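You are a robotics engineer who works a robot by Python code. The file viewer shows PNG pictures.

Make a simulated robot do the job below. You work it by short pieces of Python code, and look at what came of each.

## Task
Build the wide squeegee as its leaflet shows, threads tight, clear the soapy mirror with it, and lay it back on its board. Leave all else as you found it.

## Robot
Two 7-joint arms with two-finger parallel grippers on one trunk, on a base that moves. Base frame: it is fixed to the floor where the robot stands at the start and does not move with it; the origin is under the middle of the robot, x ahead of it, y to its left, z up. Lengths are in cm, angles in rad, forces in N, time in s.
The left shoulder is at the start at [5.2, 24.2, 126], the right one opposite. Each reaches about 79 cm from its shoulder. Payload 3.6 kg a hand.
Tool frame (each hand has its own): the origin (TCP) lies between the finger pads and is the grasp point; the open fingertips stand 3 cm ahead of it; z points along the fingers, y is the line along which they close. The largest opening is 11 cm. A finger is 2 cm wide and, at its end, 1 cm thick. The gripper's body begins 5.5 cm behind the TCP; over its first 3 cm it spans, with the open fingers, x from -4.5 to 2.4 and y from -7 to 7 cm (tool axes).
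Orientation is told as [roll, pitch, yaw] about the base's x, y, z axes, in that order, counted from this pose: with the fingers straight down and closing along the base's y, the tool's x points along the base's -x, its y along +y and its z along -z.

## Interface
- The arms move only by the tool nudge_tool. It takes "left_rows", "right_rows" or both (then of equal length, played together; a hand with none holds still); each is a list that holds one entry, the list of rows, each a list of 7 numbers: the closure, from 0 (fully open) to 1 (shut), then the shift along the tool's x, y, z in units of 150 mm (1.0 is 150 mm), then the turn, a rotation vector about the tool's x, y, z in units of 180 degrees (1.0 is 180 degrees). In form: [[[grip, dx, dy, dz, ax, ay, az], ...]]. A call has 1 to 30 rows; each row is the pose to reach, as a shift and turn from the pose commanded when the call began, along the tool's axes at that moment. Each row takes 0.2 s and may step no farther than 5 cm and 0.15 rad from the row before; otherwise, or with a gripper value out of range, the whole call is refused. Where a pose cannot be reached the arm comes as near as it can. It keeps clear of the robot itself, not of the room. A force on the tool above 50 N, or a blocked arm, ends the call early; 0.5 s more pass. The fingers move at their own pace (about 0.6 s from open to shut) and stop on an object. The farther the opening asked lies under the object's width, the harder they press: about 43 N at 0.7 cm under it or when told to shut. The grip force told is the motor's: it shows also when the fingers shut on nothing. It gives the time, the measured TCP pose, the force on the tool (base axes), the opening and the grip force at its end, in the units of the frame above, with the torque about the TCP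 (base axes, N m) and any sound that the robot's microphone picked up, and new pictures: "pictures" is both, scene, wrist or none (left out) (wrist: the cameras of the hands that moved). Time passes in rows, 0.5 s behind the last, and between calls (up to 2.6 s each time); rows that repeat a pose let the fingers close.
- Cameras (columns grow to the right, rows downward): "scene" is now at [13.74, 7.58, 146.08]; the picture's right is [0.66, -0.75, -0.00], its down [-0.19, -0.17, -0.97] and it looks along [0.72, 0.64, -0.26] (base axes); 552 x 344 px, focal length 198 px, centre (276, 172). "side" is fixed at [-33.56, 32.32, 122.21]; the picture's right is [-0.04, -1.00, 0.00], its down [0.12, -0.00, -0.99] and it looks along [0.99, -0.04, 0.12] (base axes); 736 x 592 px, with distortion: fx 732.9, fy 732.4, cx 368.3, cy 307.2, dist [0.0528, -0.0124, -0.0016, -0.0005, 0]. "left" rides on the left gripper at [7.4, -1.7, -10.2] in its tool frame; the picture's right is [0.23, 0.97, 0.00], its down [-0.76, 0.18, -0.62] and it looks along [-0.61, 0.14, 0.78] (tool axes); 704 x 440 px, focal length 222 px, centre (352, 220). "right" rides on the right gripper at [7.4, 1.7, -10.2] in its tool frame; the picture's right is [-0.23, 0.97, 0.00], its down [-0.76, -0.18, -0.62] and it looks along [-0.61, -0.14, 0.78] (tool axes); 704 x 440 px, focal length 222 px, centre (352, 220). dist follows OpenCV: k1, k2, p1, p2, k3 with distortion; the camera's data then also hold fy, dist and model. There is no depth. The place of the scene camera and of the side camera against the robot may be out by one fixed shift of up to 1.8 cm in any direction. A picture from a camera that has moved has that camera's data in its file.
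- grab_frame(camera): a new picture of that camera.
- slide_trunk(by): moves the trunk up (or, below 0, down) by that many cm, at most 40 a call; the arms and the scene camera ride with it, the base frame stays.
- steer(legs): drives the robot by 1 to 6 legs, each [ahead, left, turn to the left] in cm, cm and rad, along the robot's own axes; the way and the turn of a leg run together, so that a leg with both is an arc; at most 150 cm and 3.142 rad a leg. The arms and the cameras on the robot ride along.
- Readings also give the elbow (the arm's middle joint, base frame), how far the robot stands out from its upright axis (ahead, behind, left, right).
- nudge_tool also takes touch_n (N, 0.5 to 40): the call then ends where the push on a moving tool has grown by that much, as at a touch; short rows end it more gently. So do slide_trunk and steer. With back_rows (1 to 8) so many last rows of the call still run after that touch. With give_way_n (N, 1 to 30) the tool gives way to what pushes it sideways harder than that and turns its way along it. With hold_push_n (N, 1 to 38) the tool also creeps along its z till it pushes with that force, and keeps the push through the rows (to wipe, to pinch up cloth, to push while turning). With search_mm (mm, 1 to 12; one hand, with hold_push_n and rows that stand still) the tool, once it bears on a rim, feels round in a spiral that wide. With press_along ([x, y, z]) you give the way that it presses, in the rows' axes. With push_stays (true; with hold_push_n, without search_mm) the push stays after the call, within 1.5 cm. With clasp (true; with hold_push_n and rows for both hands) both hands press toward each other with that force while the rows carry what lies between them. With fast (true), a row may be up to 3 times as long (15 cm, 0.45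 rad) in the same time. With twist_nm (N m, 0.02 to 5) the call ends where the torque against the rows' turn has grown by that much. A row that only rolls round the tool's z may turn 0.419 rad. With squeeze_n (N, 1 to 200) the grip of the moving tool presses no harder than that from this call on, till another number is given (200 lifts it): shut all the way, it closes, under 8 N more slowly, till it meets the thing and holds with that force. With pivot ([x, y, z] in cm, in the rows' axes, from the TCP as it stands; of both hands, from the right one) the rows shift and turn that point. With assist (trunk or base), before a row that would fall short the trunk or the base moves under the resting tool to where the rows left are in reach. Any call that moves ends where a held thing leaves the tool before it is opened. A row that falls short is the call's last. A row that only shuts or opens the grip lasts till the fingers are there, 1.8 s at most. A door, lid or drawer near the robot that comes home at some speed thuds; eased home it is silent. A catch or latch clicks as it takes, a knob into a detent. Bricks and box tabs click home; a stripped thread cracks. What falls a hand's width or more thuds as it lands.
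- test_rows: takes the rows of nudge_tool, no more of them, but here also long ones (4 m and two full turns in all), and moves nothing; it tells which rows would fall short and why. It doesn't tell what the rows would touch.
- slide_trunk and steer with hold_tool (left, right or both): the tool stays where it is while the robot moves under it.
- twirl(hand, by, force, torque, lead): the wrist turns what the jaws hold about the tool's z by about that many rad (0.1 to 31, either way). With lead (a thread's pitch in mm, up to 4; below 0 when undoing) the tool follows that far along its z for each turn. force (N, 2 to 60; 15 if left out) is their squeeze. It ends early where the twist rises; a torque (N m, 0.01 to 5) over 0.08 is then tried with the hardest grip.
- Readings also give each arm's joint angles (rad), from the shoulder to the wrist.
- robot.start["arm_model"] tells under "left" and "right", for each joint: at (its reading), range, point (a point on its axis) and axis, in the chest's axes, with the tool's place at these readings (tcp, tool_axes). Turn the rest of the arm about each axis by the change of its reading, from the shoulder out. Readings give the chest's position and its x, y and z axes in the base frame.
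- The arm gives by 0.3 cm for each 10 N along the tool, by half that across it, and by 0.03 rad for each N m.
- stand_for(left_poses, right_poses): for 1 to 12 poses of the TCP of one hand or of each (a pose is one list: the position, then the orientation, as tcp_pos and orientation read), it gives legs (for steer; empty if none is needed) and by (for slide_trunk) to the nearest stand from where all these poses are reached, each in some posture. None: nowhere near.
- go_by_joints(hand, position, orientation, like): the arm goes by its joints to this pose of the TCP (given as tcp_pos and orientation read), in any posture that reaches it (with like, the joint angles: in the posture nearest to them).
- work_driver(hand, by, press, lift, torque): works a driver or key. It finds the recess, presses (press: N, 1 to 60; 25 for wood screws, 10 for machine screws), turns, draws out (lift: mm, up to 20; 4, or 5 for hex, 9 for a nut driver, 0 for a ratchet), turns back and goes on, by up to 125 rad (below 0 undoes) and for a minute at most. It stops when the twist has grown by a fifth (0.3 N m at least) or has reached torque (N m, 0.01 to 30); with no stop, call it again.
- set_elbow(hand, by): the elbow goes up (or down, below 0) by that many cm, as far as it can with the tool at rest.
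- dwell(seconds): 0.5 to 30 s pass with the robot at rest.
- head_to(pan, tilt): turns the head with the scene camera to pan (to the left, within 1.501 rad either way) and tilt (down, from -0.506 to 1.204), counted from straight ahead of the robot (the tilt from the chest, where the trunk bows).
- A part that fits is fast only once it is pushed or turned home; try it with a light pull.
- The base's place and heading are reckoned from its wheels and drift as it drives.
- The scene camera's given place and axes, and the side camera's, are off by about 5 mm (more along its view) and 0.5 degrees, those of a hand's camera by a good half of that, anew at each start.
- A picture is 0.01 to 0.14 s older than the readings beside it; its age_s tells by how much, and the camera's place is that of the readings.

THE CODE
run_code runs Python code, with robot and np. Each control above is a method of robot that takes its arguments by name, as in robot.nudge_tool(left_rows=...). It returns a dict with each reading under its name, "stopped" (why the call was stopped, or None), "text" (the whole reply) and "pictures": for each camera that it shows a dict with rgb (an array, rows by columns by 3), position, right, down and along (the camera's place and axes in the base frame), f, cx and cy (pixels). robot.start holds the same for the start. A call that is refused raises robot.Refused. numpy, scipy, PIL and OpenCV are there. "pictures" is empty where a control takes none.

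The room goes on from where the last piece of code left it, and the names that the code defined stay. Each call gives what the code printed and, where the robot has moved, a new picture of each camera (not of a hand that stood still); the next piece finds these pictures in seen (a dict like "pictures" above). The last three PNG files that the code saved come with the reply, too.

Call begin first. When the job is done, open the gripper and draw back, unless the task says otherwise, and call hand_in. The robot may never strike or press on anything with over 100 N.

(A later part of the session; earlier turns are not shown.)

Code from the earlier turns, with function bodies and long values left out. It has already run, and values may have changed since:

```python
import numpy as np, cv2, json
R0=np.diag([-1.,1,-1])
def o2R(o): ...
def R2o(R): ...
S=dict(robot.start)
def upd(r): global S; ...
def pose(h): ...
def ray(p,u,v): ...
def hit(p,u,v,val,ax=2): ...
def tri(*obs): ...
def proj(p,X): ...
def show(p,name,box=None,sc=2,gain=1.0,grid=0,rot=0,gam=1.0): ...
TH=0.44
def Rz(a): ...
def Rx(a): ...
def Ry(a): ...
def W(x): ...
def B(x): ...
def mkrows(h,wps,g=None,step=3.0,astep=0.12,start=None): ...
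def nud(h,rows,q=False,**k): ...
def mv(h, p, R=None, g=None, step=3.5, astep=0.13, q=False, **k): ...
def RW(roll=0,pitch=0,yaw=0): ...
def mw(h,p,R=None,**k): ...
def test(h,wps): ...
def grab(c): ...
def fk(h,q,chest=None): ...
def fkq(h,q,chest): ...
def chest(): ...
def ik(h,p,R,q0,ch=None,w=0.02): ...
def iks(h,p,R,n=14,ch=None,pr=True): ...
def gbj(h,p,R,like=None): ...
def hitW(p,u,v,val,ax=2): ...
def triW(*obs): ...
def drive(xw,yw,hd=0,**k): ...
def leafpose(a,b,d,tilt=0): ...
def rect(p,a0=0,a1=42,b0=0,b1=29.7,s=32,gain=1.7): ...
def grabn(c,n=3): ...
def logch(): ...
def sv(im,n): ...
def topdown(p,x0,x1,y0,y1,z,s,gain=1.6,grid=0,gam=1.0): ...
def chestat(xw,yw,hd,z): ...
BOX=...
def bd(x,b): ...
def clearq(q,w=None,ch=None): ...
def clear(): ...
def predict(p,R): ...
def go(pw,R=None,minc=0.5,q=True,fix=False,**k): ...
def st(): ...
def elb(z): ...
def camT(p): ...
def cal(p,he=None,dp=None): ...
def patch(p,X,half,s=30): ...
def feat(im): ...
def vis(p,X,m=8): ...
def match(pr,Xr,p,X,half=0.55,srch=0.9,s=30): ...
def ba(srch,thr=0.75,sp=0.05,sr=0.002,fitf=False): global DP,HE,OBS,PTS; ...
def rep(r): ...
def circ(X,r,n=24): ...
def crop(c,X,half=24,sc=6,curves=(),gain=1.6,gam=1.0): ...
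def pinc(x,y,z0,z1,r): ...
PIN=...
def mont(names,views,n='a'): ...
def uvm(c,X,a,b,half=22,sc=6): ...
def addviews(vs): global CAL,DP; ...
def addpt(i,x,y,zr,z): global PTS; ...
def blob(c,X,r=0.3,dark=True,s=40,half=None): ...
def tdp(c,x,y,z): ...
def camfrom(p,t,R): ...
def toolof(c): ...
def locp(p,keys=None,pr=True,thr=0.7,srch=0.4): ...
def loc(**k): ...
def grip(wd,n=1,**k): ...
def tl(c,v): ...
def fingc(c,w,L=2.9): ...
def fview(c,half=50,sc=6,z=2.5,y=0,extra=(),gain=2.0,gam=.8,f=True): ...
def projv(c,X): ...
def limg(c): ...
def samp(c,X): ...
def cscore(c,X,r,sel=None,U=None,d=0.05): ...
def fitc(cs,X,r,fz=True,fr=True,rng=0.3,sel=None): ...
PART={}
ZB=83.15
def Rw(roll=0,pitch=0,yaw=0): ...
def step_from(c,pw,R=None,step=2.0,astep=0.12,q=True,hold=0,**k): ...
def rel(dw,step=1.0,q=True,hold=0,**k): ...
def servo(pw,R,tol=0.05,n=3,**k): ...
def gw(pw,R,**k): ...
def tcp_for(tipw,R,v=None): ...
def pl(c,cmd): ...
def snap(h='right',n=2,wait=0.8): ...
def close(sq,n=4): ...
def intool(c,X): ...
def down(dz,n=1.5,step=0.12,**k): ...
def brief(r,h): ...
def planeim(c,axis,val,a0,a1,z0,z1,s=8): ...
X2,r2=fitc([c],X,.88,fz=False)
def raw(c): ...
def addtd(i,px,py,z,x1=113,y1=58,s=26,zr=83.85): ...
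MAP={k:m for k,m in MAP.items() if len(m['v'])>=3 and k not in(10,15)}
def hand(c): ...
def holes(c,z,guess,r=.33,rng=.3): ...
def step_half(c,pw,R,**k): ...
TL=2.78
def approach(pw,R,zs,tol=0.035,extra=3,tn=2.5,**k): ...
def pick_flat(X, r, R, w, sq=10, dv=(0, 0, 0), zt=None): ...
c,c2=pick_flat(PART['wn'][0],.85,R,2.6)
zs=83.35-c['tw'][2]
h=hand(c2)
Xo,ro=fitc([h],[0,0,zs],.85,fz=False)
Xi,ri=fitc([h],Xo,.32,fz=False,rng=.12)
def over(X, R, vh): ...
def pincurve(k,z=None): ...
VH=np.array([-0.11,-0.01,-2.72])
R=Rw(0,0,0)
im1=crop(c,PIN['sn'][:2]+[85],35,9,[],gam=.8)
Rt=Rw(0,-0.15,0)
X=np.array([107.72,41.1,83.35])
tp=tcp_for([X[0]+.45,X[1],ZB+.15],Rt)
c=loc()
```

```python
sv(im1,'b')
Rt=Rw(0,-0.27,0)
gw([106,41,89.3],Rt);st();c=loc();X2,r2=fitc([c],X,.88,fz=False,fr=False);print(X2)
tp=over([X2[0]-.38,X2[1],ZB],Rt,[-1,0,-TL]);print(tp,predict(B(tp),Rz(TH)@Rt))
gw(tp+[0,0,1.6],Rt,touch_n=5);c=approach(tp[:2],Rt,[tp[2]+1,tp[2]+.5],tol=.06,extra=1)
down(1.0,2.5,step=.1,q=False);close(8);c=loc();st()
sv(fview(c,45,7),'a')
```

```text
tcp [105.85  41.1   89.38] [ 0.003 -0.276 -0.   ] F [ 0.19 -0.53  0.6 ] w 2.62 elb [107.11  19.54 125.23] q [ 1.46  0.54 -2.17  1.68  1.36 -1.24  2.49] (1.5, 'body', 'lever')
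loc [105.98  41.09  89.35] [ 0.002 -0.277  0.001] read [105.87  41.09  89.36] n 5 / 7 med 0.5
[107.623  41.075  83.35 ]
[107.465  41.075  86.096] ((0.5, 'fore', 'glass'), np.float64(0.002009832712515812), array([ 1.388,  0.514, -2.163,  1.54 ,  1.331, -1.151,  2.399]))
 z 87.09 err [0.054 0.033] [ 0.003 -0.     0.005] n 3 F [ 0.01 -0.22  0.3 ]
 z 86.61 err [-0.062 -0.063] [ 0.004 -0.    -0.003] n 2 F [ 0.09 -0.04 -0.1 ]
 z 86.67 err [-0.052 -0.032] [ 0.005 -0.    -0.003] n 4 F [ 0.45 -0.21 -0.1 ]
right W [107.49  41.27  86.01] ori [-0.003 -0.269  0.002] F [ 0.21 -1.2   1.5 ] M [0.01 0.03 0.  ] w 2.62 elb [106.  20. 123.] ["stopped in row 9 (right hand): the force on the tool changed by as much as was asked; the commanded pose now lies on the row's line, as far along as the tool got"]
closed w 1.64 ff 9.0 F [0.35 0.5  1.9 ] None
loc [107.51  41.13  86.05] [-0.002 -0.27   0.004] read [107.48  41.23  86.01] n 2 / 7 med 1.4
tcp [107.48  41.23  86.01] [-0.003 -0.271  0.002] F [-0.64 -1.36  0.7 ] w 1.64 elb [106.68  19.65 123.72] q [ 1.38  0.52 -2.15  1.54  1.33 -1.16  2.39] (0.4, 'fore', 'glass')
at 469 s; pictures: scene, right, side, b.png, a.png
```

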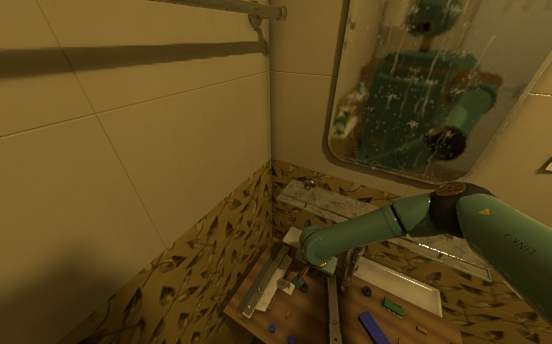

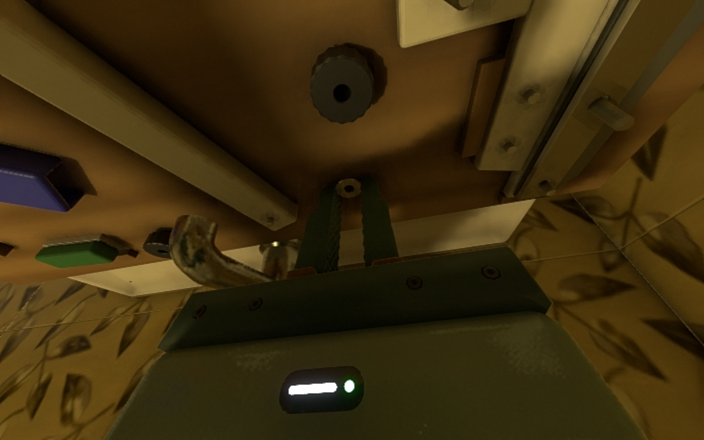

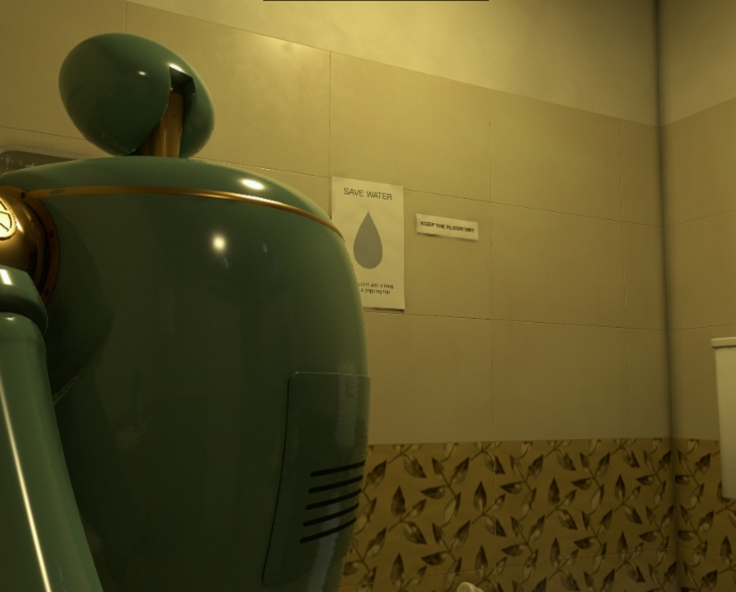

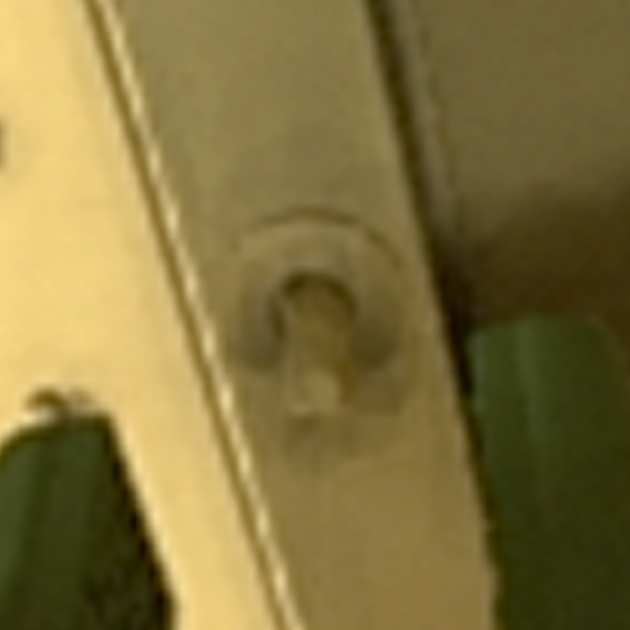

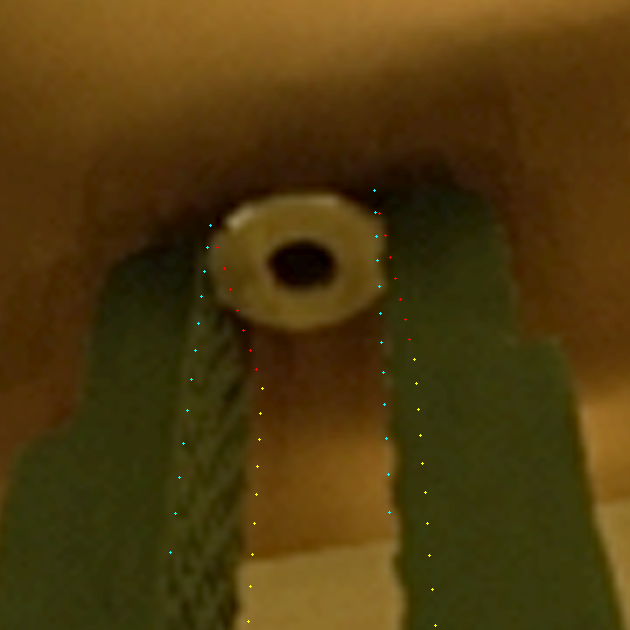

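```python
MAP.pop(5,None)
Xo,ro=fitc([c],[107.62,41.13,83.35],.88,fz=False);Xi,ri=fitc([c],Xo,.32,fz=False,rng=.12);print(Xo,ro,Xi,ri)
VT=intool(c,(Xo+Xi)/2);NT=c['Rw'].T@[0,0,1];print(VT)
rel([-.3,0,1.0],step=.25);c2=loc();print(c2['w'])
def heldcirc(c,VT,NT,r,n=20):
    a=np.cross(NT,[0,1,0]);a/=np.linalg.norm(a);b=np.cross(NT,a);return [tl(c,VT+r*(np.cos(t)*a+np.sin(t)*b)) for t in np.linspace(0,2*np.pi,n)]
sv(np.hstack([fview(k,35,9,f=False,extra=[(heldcirc(k,VT,NT,ro),(0,255,0)),(heldcirc(k,VT,NT,ri,12),(0,255,255))]) for k in(c,c2)]),'a')
```

```text
[107.722  41.075  83.35 ] 0.90526410093613 [107.754  41.103  83.35 ] 0.31856544283723726
[ 0.503 -0.033  2.664]
loc [107.2   41.16  87.05] [-0.003 -0.27   0.004] read [107.15  41.21  87.02] n 2 / 6 med 0.8
1.64
at 471 s; pictures: scene, right, side, a.png
```

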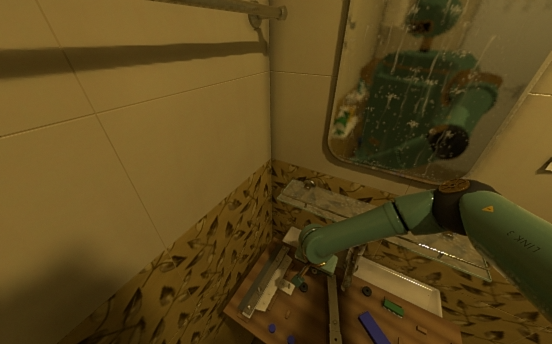

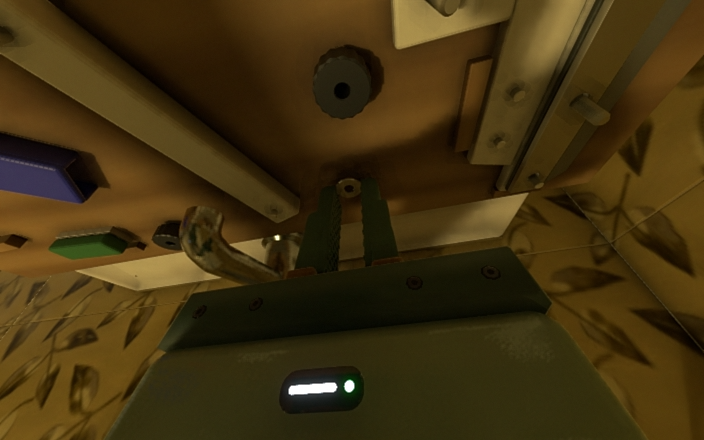

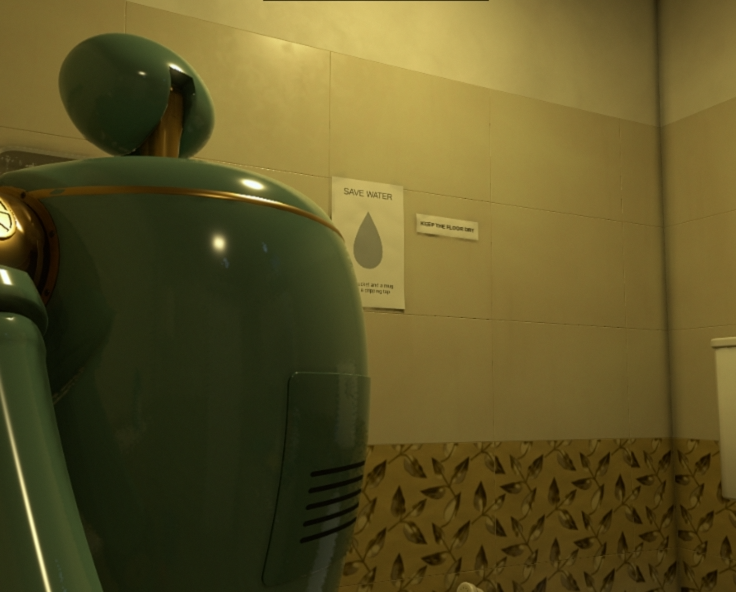

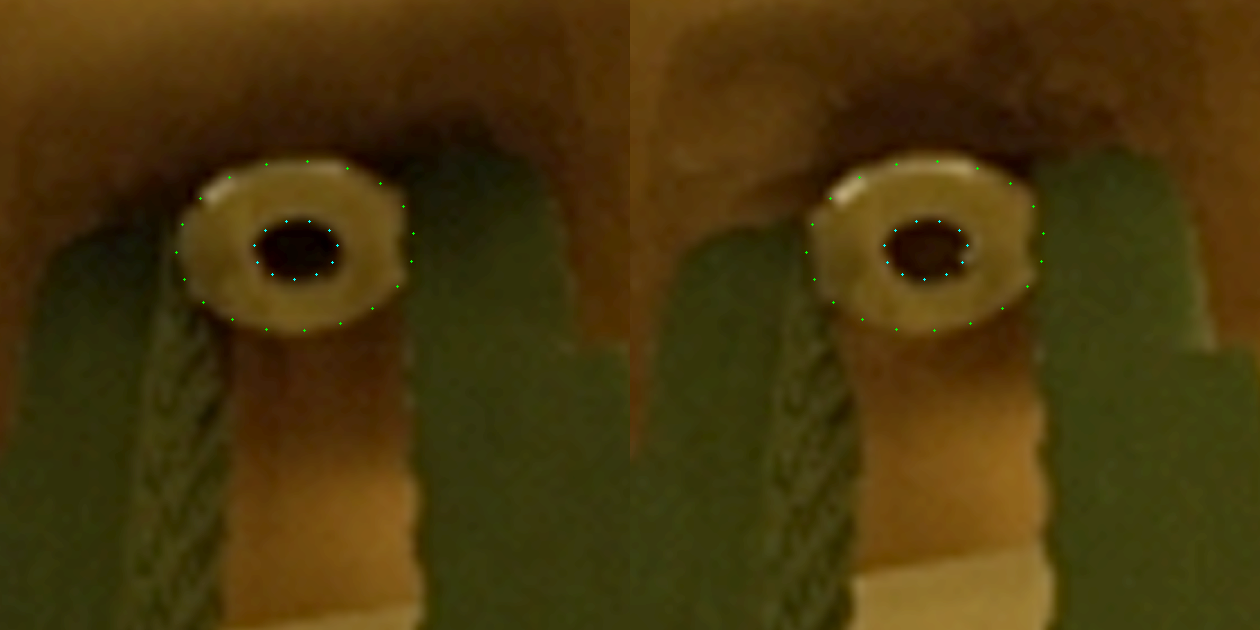

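```python
def overT(X,R,VT): return np.array(X,float)-R@np.array(VT,float)
VT=np.array([0.49,-0.02,2.664]);Rt=Rw(0,-0.27,0)
tp=overT(PIN['sf'][:2]+[86.2+.17],Rt,VT);print(tp)
gw([105,42,90.5],Rt,step=1.5);gw(tp+[0,0,2.0],Rt,step=1.5);st()
c=approach(tp[:2],Rt,[tp[2]+1.2,tp[2]+.6,tp[2]+.25],tol=.045,extra=2);im1=fview(c,35,9,extra=[pincurve('sf')],f=False)
r=step_half(c,tp-[0,0,.5],Rt,step=.1,touch_n=2,q=False);c=loc();print(c['F'],c['w'])
sv(np.hstack([im1,fview(c,35,9,extra=[pincurve('sf'),(heldcirc(c,VT,NT,ro),(0,255,255))],f=False)]),'a')
```

```text
[104.182  53.41   89.068]
tcp [103.99  53.44  91.2 ] [-0.003 -0.27  -0.005] F [ 0.79  0.51 -0.8 ] w 1.64 elb [102.77  28.7  124.35] q [ 1.42  0.21 -2.02  1.27  1.6  -1.34  2.35] (5.1, 'fore', 'glass')
 z 90.08 err [-0.066 -0.08 ] [ 0.001 -0.001 -0.003] n 6 F [-0.72  0.12  0.4 ]
 z 89.62 err [-0.048  0.05 ] [ 0.002  0.    -0.003] n 6 F [-0.49 -0.1   0.4 ]
 z 89.37 err [-0.062 -0.004] [0.001 0.001 0.005] n 7 F [0.53 0.19 0.  ]
 z 89.31 err [ 0.043 -0.041] [ 0.002  0.001 -0.004] n 7 F [-0.37  0.62  0.4 ]
 z 89.29 err [-0.008  0.024] [ 0.003  0.001 -0.004] n 6 F [ 0.31  0.19 -0.3 ]
right W [103.93  53.52  88.65] ori [-0.002 -0.269 -0.006] F [0.47 1.   0.4 ] M [ 0.   -0.01 -0.01] w 1.63 elb [102.  29. 123.] []
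loc [104.03  53.43  88.6 ] [-0.002 -0.269 -0.005] read [103.94  53.51  88.67] n 5 / 10 med 0.65
[ 0.54 -0.26  0.1 ] 1.63
at 485 s; pictures: scene, right, side, a.png
```

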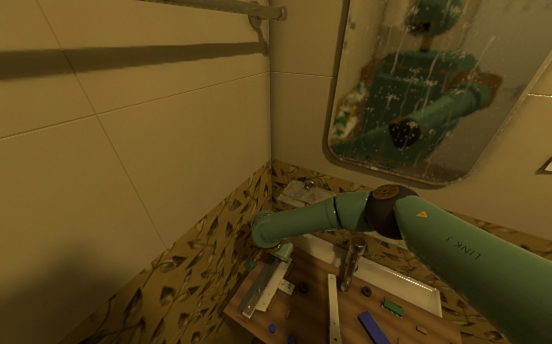

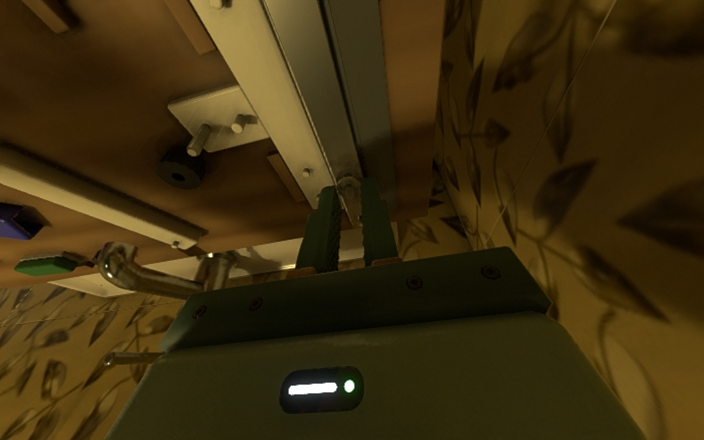

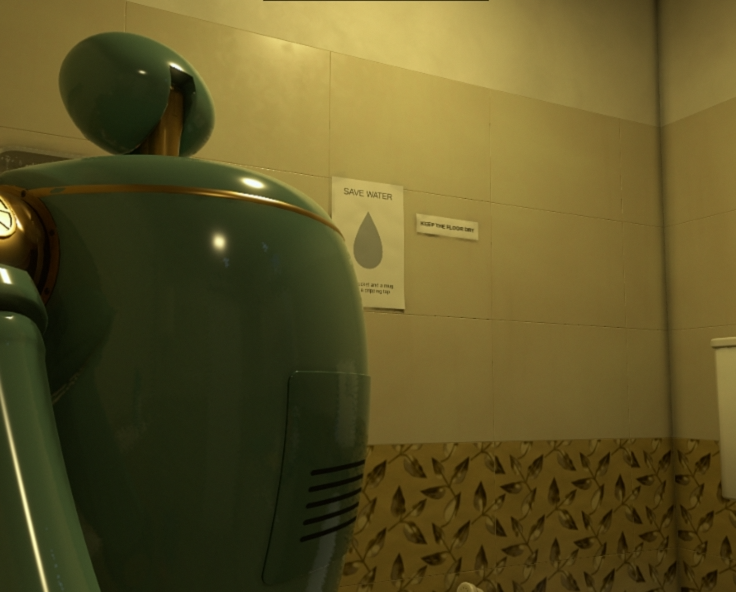

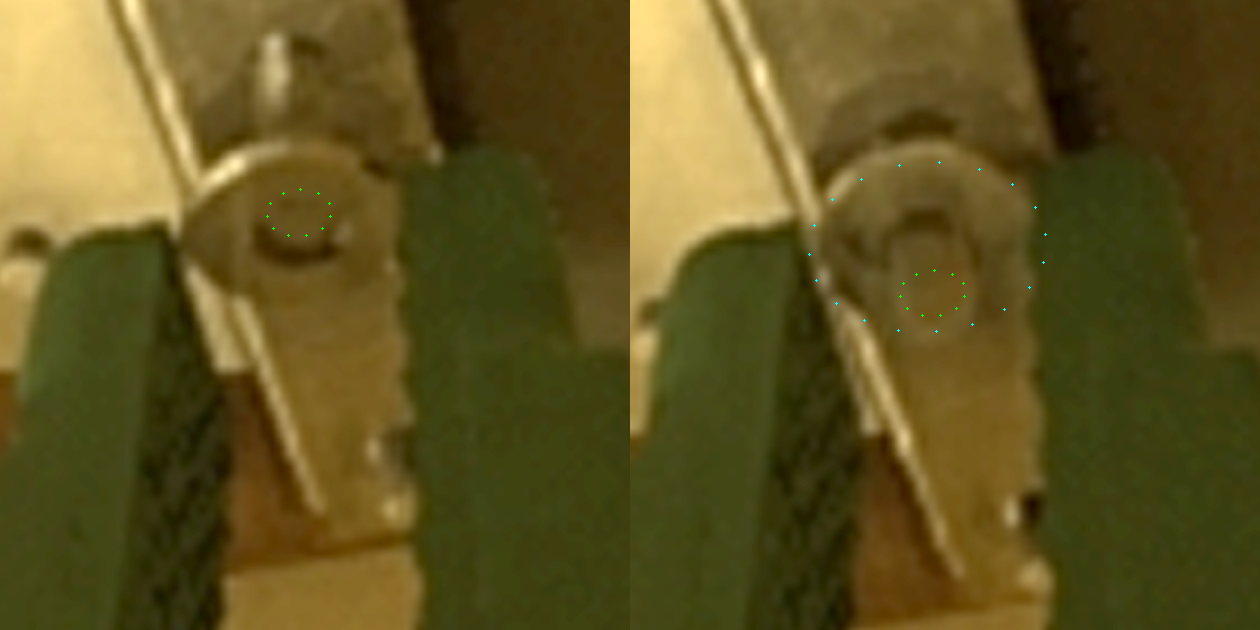

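```python
r=step_half(c,tp-[0,0,1.5],Rt,step=.12,touch_n=2,q=False);grip(2.6,4);rel([-.3,0,3]);gw([98.9,50,91],Rw(0,-0.1,np.pi/2));c=loc()
sv(np.rot90(topdown(c,85,113,48,60,84.7,48,gam=.8,grid=1),-1).copy(),'a')
sv(np.hstack([crop(c,PIN[k][:2]+[85],30,10,[],gam=.8) for k in('sf','sn')]),'b')
```

```text
right W [104.24  53.41  87.61] ori [-0.004 -0.269 -0.006] F [-0.59  0.17  0.  ] M [-0.01 -0.02  0.01] w 1.64 elb [101.  29. 122.] []
loc [99.03 49.97 91.07] [ 0.    -0.102  1.566] read [99.12 49.98 91.07] n 10 / 14 med 0.5
at 493 s; pictures: scene, right, side, a.png, b.png
```

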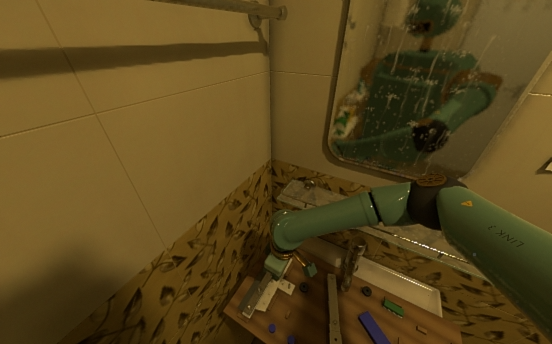

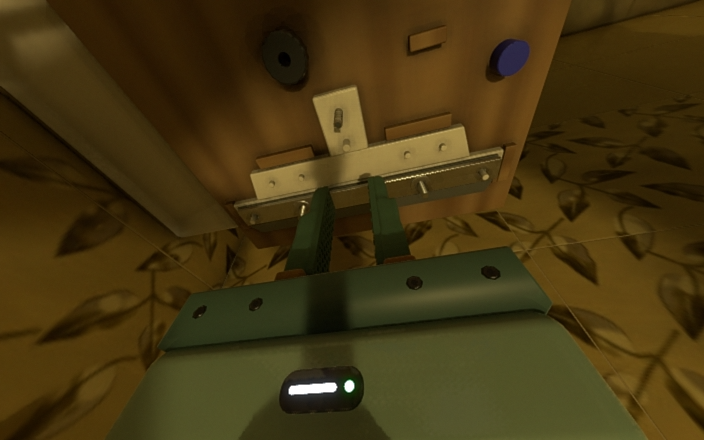

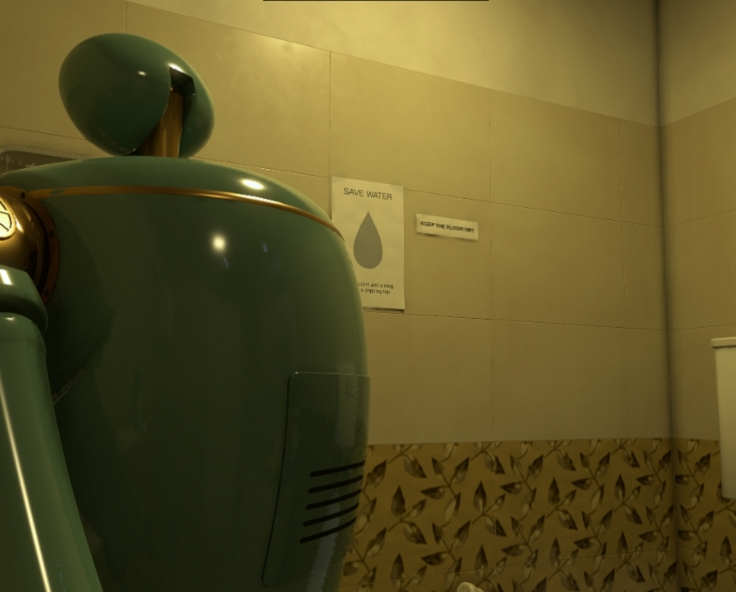

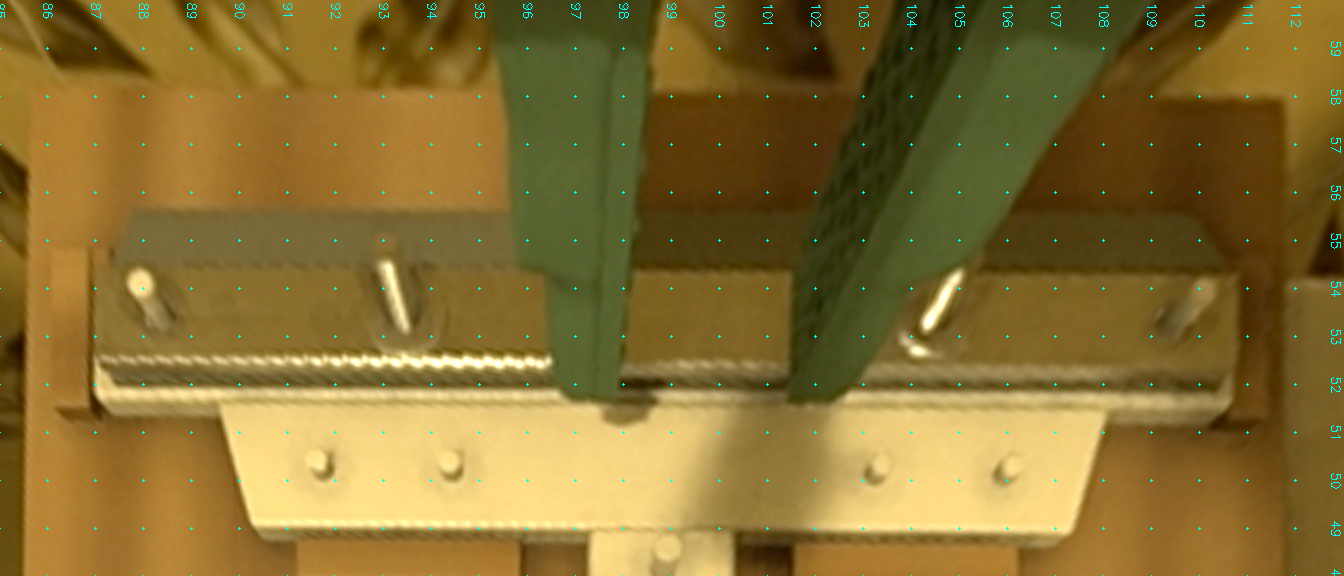

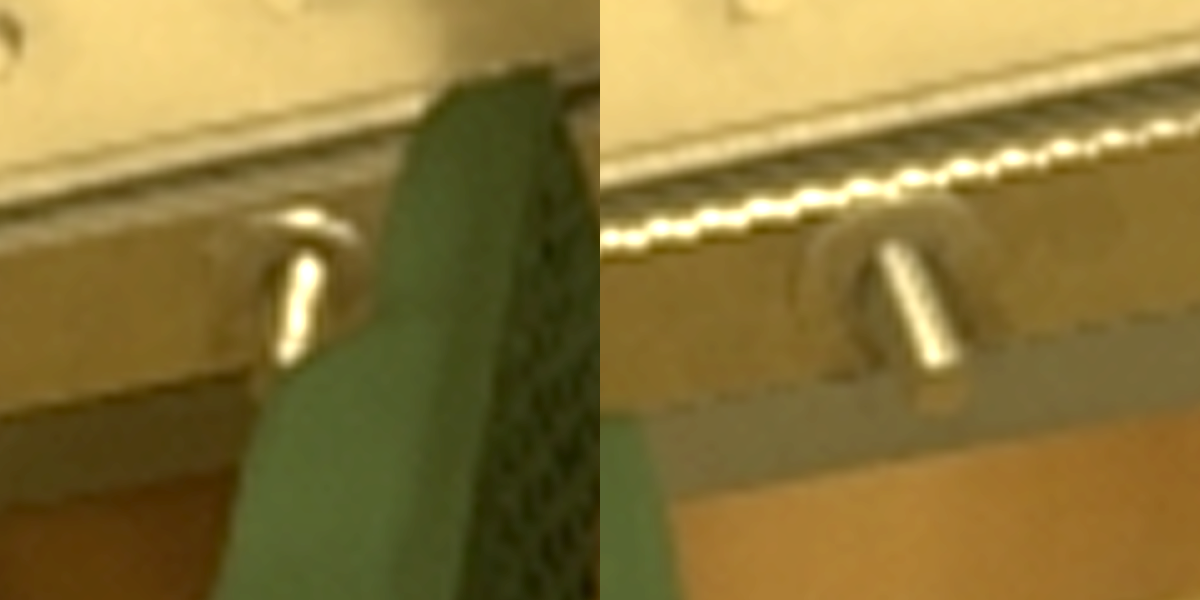

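```python
gw([95,46,96],Rw(0,-0.3,0.3));grip(9,3)
GV=[]
for p_,R_ in (([97,46,104],Rw(0,-0.6,0.0)),([98,46,116],Rw(0,-0.6,0.0)),([101,42,122],Rw(0,-0.5,0.0))):
    try: gw(p_,R_);st();GV.append(loc())
    except RuntimeError as e: print(e)
for g,n in zip(GV,'abc'): show(g,n,box=(150,0,704,300),sc=2.4,gain=1.6,grid=20)
```

```text
predicted (9.4, 'upper', 'wallF') err 0.98 q [ 2.16 -0.13 -2.55  1.98  1.76 -1.13  2.98]
tcp [ 98.13  45.77 115.9 ] [ 0.001 -0.602 -0.001] F [ 1.61 -0.1   0.5 ] w 9.06 elb [102.76  25.24 144.34] q [ 2.1   0.3  -2.06  2.09  1.99 -1.84  3.02] (11.6, 'upper', 'wallF')
loc [ 98.28  45.87 115.92] [-0.    -0.603  0.   ] read [ 98.33  45.79 115.93] n 0 / 0 med None
tcp [100.82  42.21 121.75] [-0.    -0.501  0.006] F [-0.81  0.16 -0.7 ] w 9.06 elb [104.41  17.22 146.9 ] q [ 2.23  0.53 -2.    2.14  2.14 -1.85  2.8 ] (10.2, 'upper', 'wallF')
loc [100.8   42.14 121.77] [-0.001 -0.503  0.003] read [100.83  42.16 121.73] n 0 / 0 med None
at 501 s; pictures: scene, right, side, a.png, b.png
```

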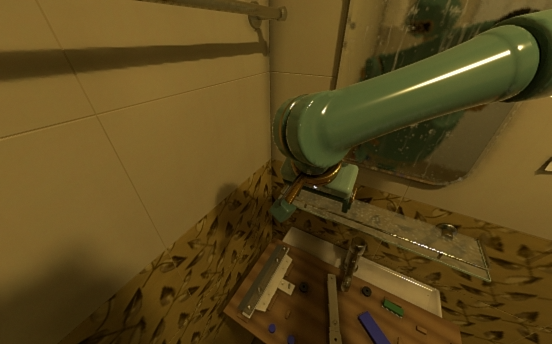

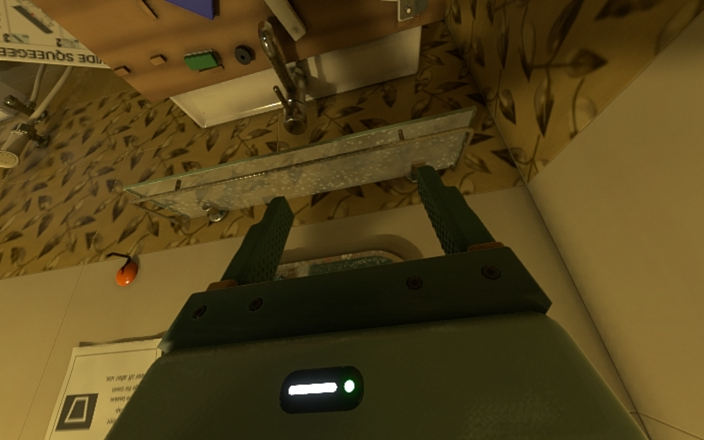

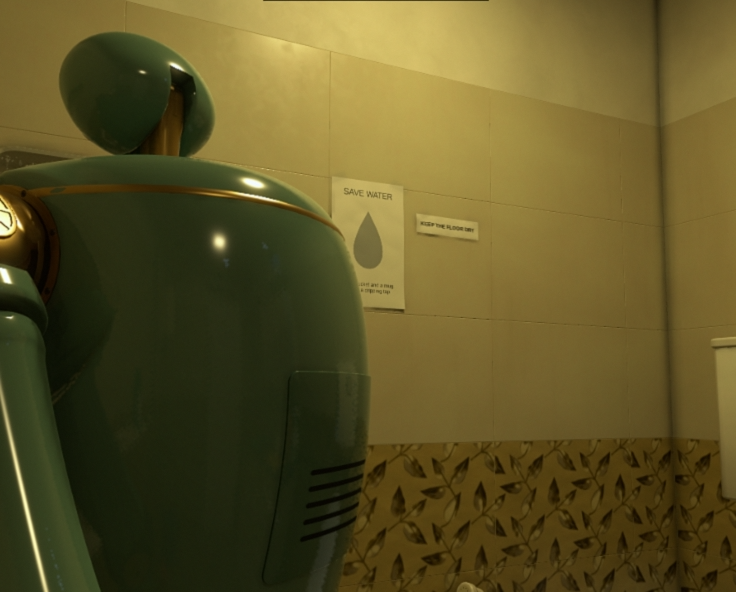

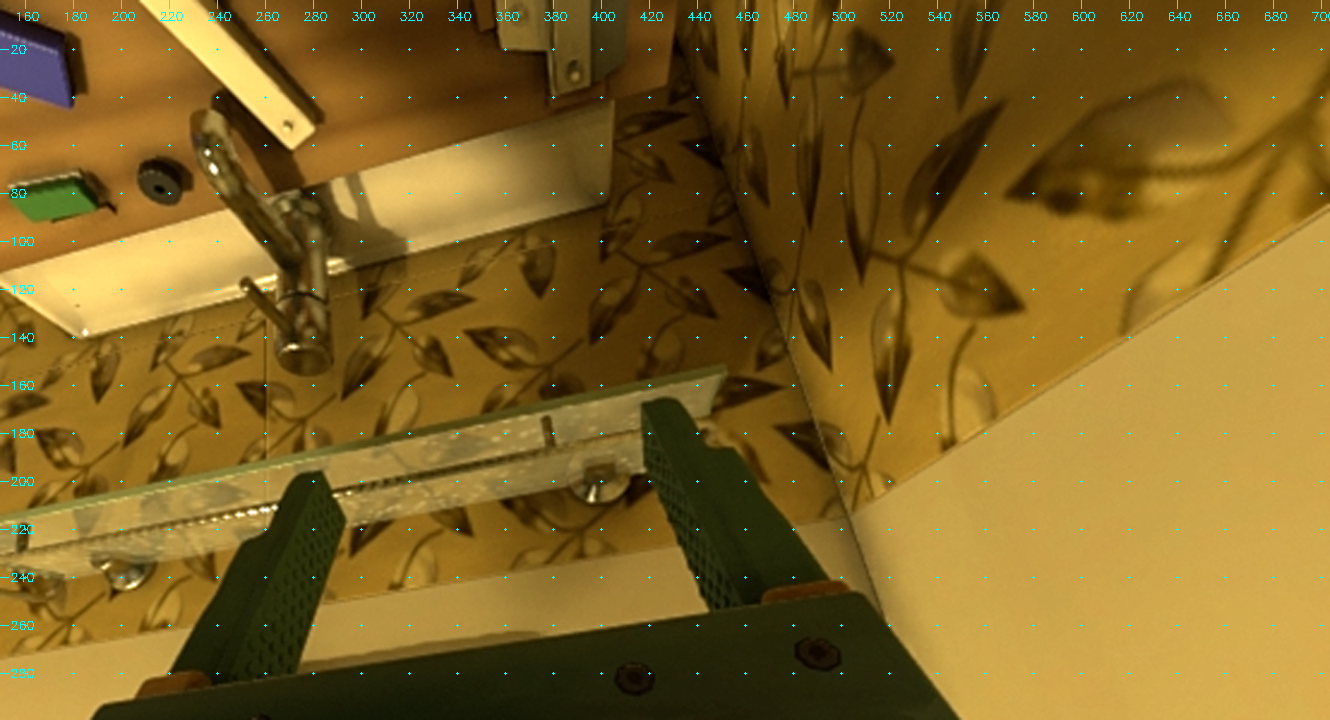

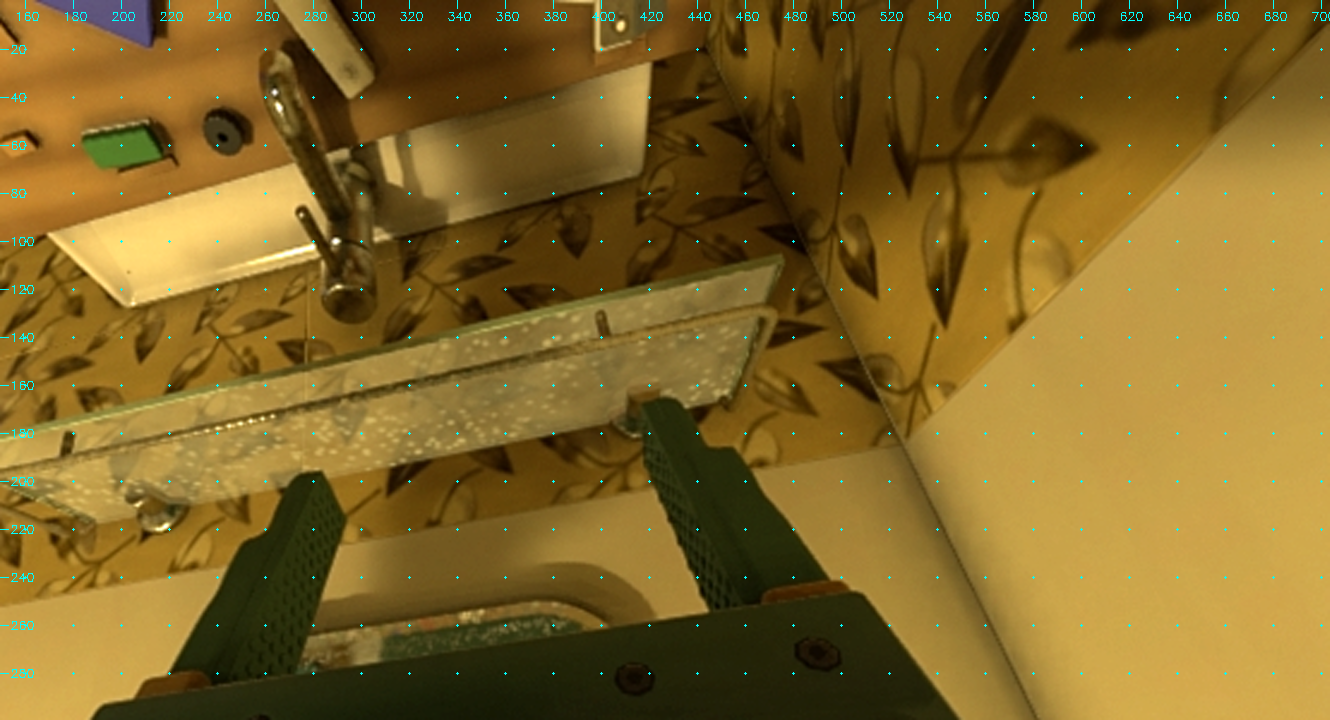

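```python
g0,g1=GV
print('corner',triW((g0,451.5,153.5),(g1,475,107.5)),'post base',triW((g0,377,173.5),(g1,399.5,129.5)),'post top',triW((g0,378.5,186),(g1,402,140)),'wall corner',triW((g0,504,214),(g1,527,184)))
print('edge at z107',[hitW(g1,u,v,107) for u,v in((475,107.5),(320,143),(160,178))],[hitW(g0,u,v,107) for u,v in((451.5,153.5),(320,181),(160,214.5))])
gw([96,44,112],Rw(0,-0.3,0.6));st();gw([97,43,94],Rw(0,0,1.0));st()
by=126-S['right_elbow'][2];upd(robot.set_elbow(hand='right',by=float(by)));st()
grip(3.6,3);X=PART['nut1'][0];R=Rw(0,0,np.pi/2);gw([X[0],X[1],90],R);c=loc()
X2,r2=fitc([c],X,1.24,fz=False);Xi,ri=fitc([c],X2,.33,fz=False,rng=.12);print(X2,r2,Xi,ri)
sv(crop(c,X2,40,10,[(circ(X2,r2),(0,255,0)),(circ([X2[0],X2[1],ZB],r2),(255,0,0)),(circ(Xi,ri,12),(0,255,255))],gain=2,gam=.7),'a')
```

```text
corner (array([110.52,  56.96, 106.25]), [0.01, 0.01]) post base (array([110.72,  47.96, 106.69]), [0.0, 0.0]) post top (array([110.59,  47.89, 108.49]), [0.02, 0.02]) wall corner (array([122.37,  66.05, 111.85]), [0.02, 0.02])
edge at z107 [array([109.73,  56.48, 107.  ]), array([109.53,  37.98, 107.  ]), array([108.99,  14.99, 107.  ])] [array([109.18,  56.48, 107.  ]), array([109.05,  41.05, 107.  ]), array([108.86,  18.29, 107.  ])]
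tcp [ 95.68  43.95 112.37] [-0.    -0.303  0.606] F [ 0.68 -0.43 -0.5 ] w 9.06 elb [107.44  18.05 137.52] q [ 1.86  0.6  -1.88  2.23  1.81 -1.64  2.26] (6.9, 'upper', 'wallF')
tcp [97.05 42.74 93.89] [0.003 0.008 0.998] F [-0.51  0.57  0.7 ] w 9.06 elb [107.19  18.51 124.88] q [ 1.4   0.58 -1.92  1.83  1.66 -1.4   1.46] (5.1, 'elbow', 'glass')
tcp [97.04 42.74 93.9 ] [0.001 0.006 0.997] F [ 0.05 -0.36  0.4 ] w 9.06 elb [107.21  18.86 125.69] q [ 1.44  0.57 -1.96  1.84  1.66 -1.36  1.47] (5.8, 'elbow', 'glass')
loc [100.95  42.39  90.16] [0.001 0.001 1.568] read [100.92  42.41  90.1 ] n 2 / 6 med 0.9500000000000001
[101.119  42.342  84.695] 1.2900722101015578 [101.12   42.365  84.695] 0.3289953708211214
at 511 s; pictures: scene, right, side, a.png
```

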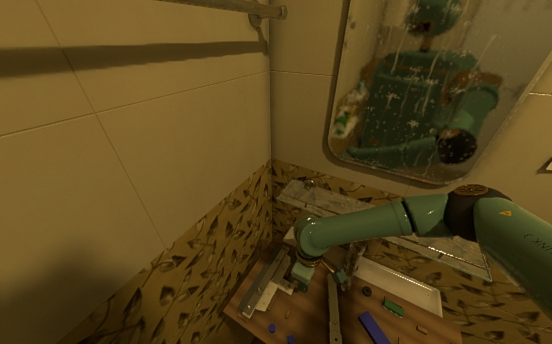

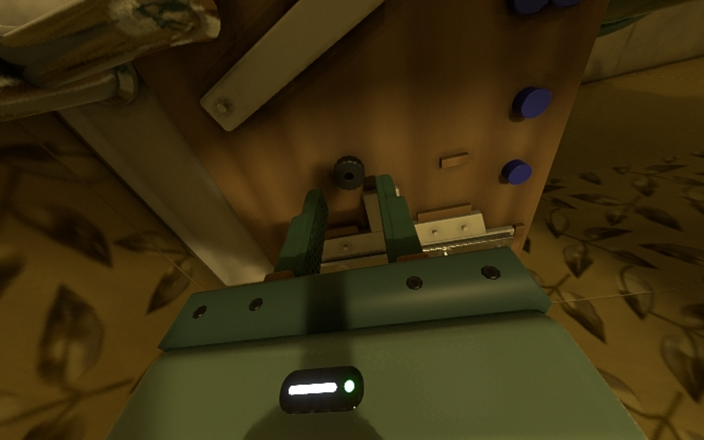

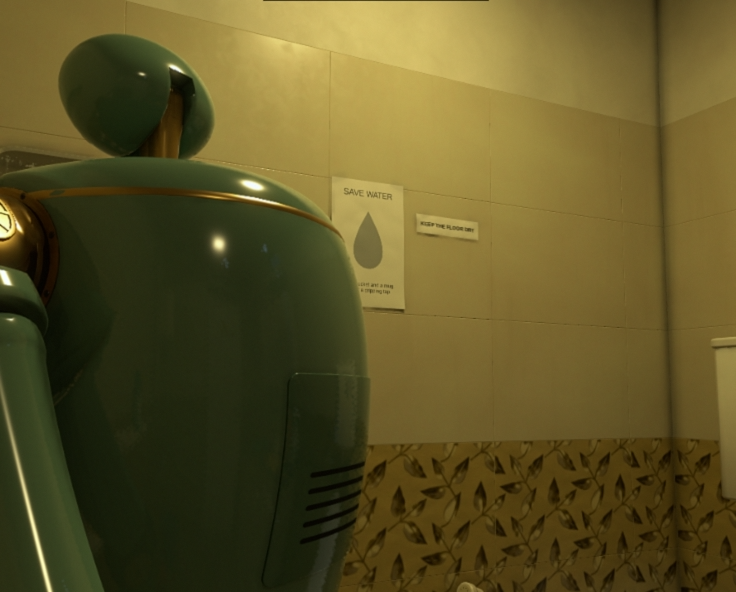

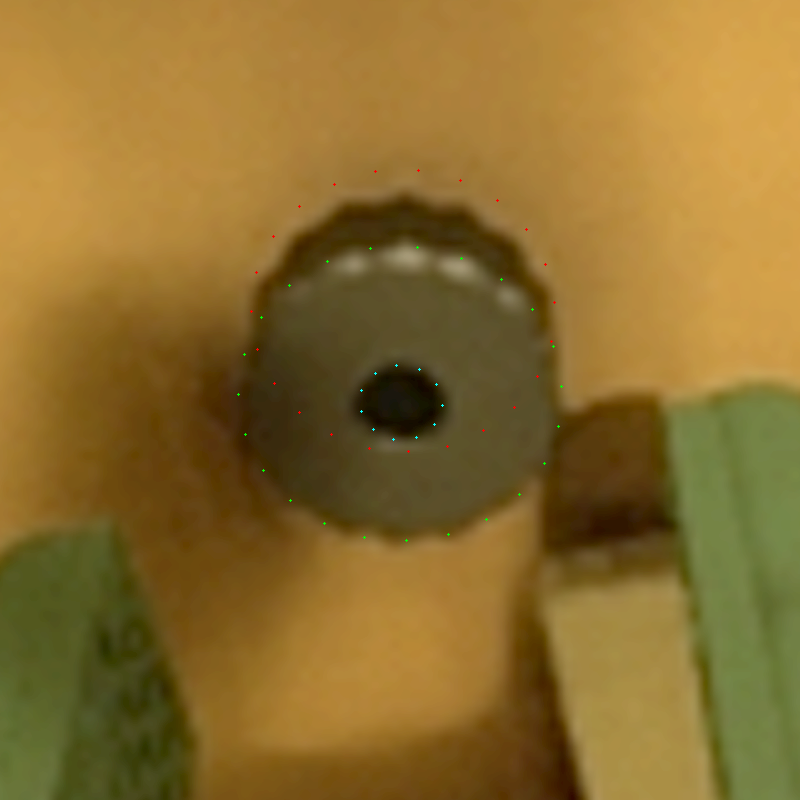

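```python
BOX['glass']=([110.0,5,105.9],[123,57.5,109.0]);BOX['wallF']=([119.5,-100,116],[140,100,250]);BOX['wallF2']=([122,-100,0],[140,100,250])
def approach_part(X,r,R,zs,vh=(0,0,0),tol=.04,extra=2,hole=None):
    # servo on the part itself (its top circle)
    X=np.array(X,float);i=0;c=loc(pr=False)
    while True:
        X,_=fitc([c],X,r,fz=False,fr=False,rng=.18)
        if hole: X=(X+fitc([c],X,hole,fz=False,fr=False,rng=.06)[0])/2
        tp=over(X,R,[vh[0],vh[1],-(c['tw'][2]-X[2])]) if abs(R[2,2])>.999 else None
        e=tp[:2]-c['tw'][:2];print(' z',c['tw'][2].round(2),'err',e.round(3),'X',X.round(2),'F',c['F'])
        if (i>=len(zs) and np.linalg.norm(e)<tol) or i>=len(zs)+extra: return c,X
        z=zs[min(i,len(zs)-1)];r_=step_half(c,[tp[0],tp[1],z],R,step=.6,touch_n=2.5);c=loc(pr=False);i+=1
        if r_['stopped']: return c,X
c,X=approach_part(X2,1.28,R,[88,87,86.45],hole=.33)
close(15);c=loc();MAP.pop(4,None);zs=84.72-c['tw'][2];rel([0,0,1.5],step=.4);c2=loc(pr=False)
h=hand(c2);Xo,ro=fitc([h],[0,0,zs],1.27,fz=False,fr=False);Xi,ri=fitc([h],Xo,.33,fz=False,rng=.12);print(Xo,Xi,ri,c2['w'])
im1=crop(h,Xo,40,8,[(circ(Xo,ro),(0,255,0)),(circ(Xi,ri,12),(0,255,255))],gain=2,gam=.7)
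gw([100,43,92],R);gw([93.45,53.48,92],R);st();c=loc()
sv(np.hstack([im1,crop(c,PIN['sn'][:2]+[86.2],40,8,[pincurve('sn')],gam=.8)]),'a')
```

```text
z 90.16 err [ 0.174 -0.044] X [101.12  42.35  84.7 ] F [0.3  0.63 1.  ]
 z 88.17 err [-0.097 -0.055] X [101.11  42.34  84.7 ] F [ 0.31  0.19 -0.4 ]
 z 86.85 err [-0.046 -0.026] X [101.13  42.35  84.7 ] F [ 0.23 -0.44 -0.2 ]
 z 86.45 err [-0.053  0.05 ] X [101.13  42.35  84.7 ] F [-0.09 -0.18 -0.3 ]
 z 86.38 err [ 0.071 -0.024] X [101.13  42.36  84.7 ] F [ 0.23 -0.44  0.3 ]
 z 86.55 err [ 0.04  -0.021] X [101.13  42.35  84.7 ] F [0.97 0.43 0.3 ]
closed w 2.39 ff 12.9 F [ 0.33 -0.71  0.5 ] None
loc [101.03  42.42  86.54] [0.003 0.    1.568] read [100.95  42.46  86.47] n 1 / 4 med 1.3
[-0.116 -0.024 -1.823] [-0.087  0.006 -1.823] 0.3286339180449088 2.42
tcp [93.77 53.5  91.93] [0.002 0.005 1.571] F [ 0.36  0.05 -0.1 ] w 2.42 elb [102.31  28.71 122.9 ] q [ 1.36  0.22 -1.89  1.42  1.75 -1.39  0.84] (7.1, 'elbow', 'glass')
loc [93.71 53.37 91.94] [0.    0.002 1.569] read [93.77 53.47 91.95] n 10 / 13 med 0.4
at 528 s; pictures: scene, right, side, a.png
```

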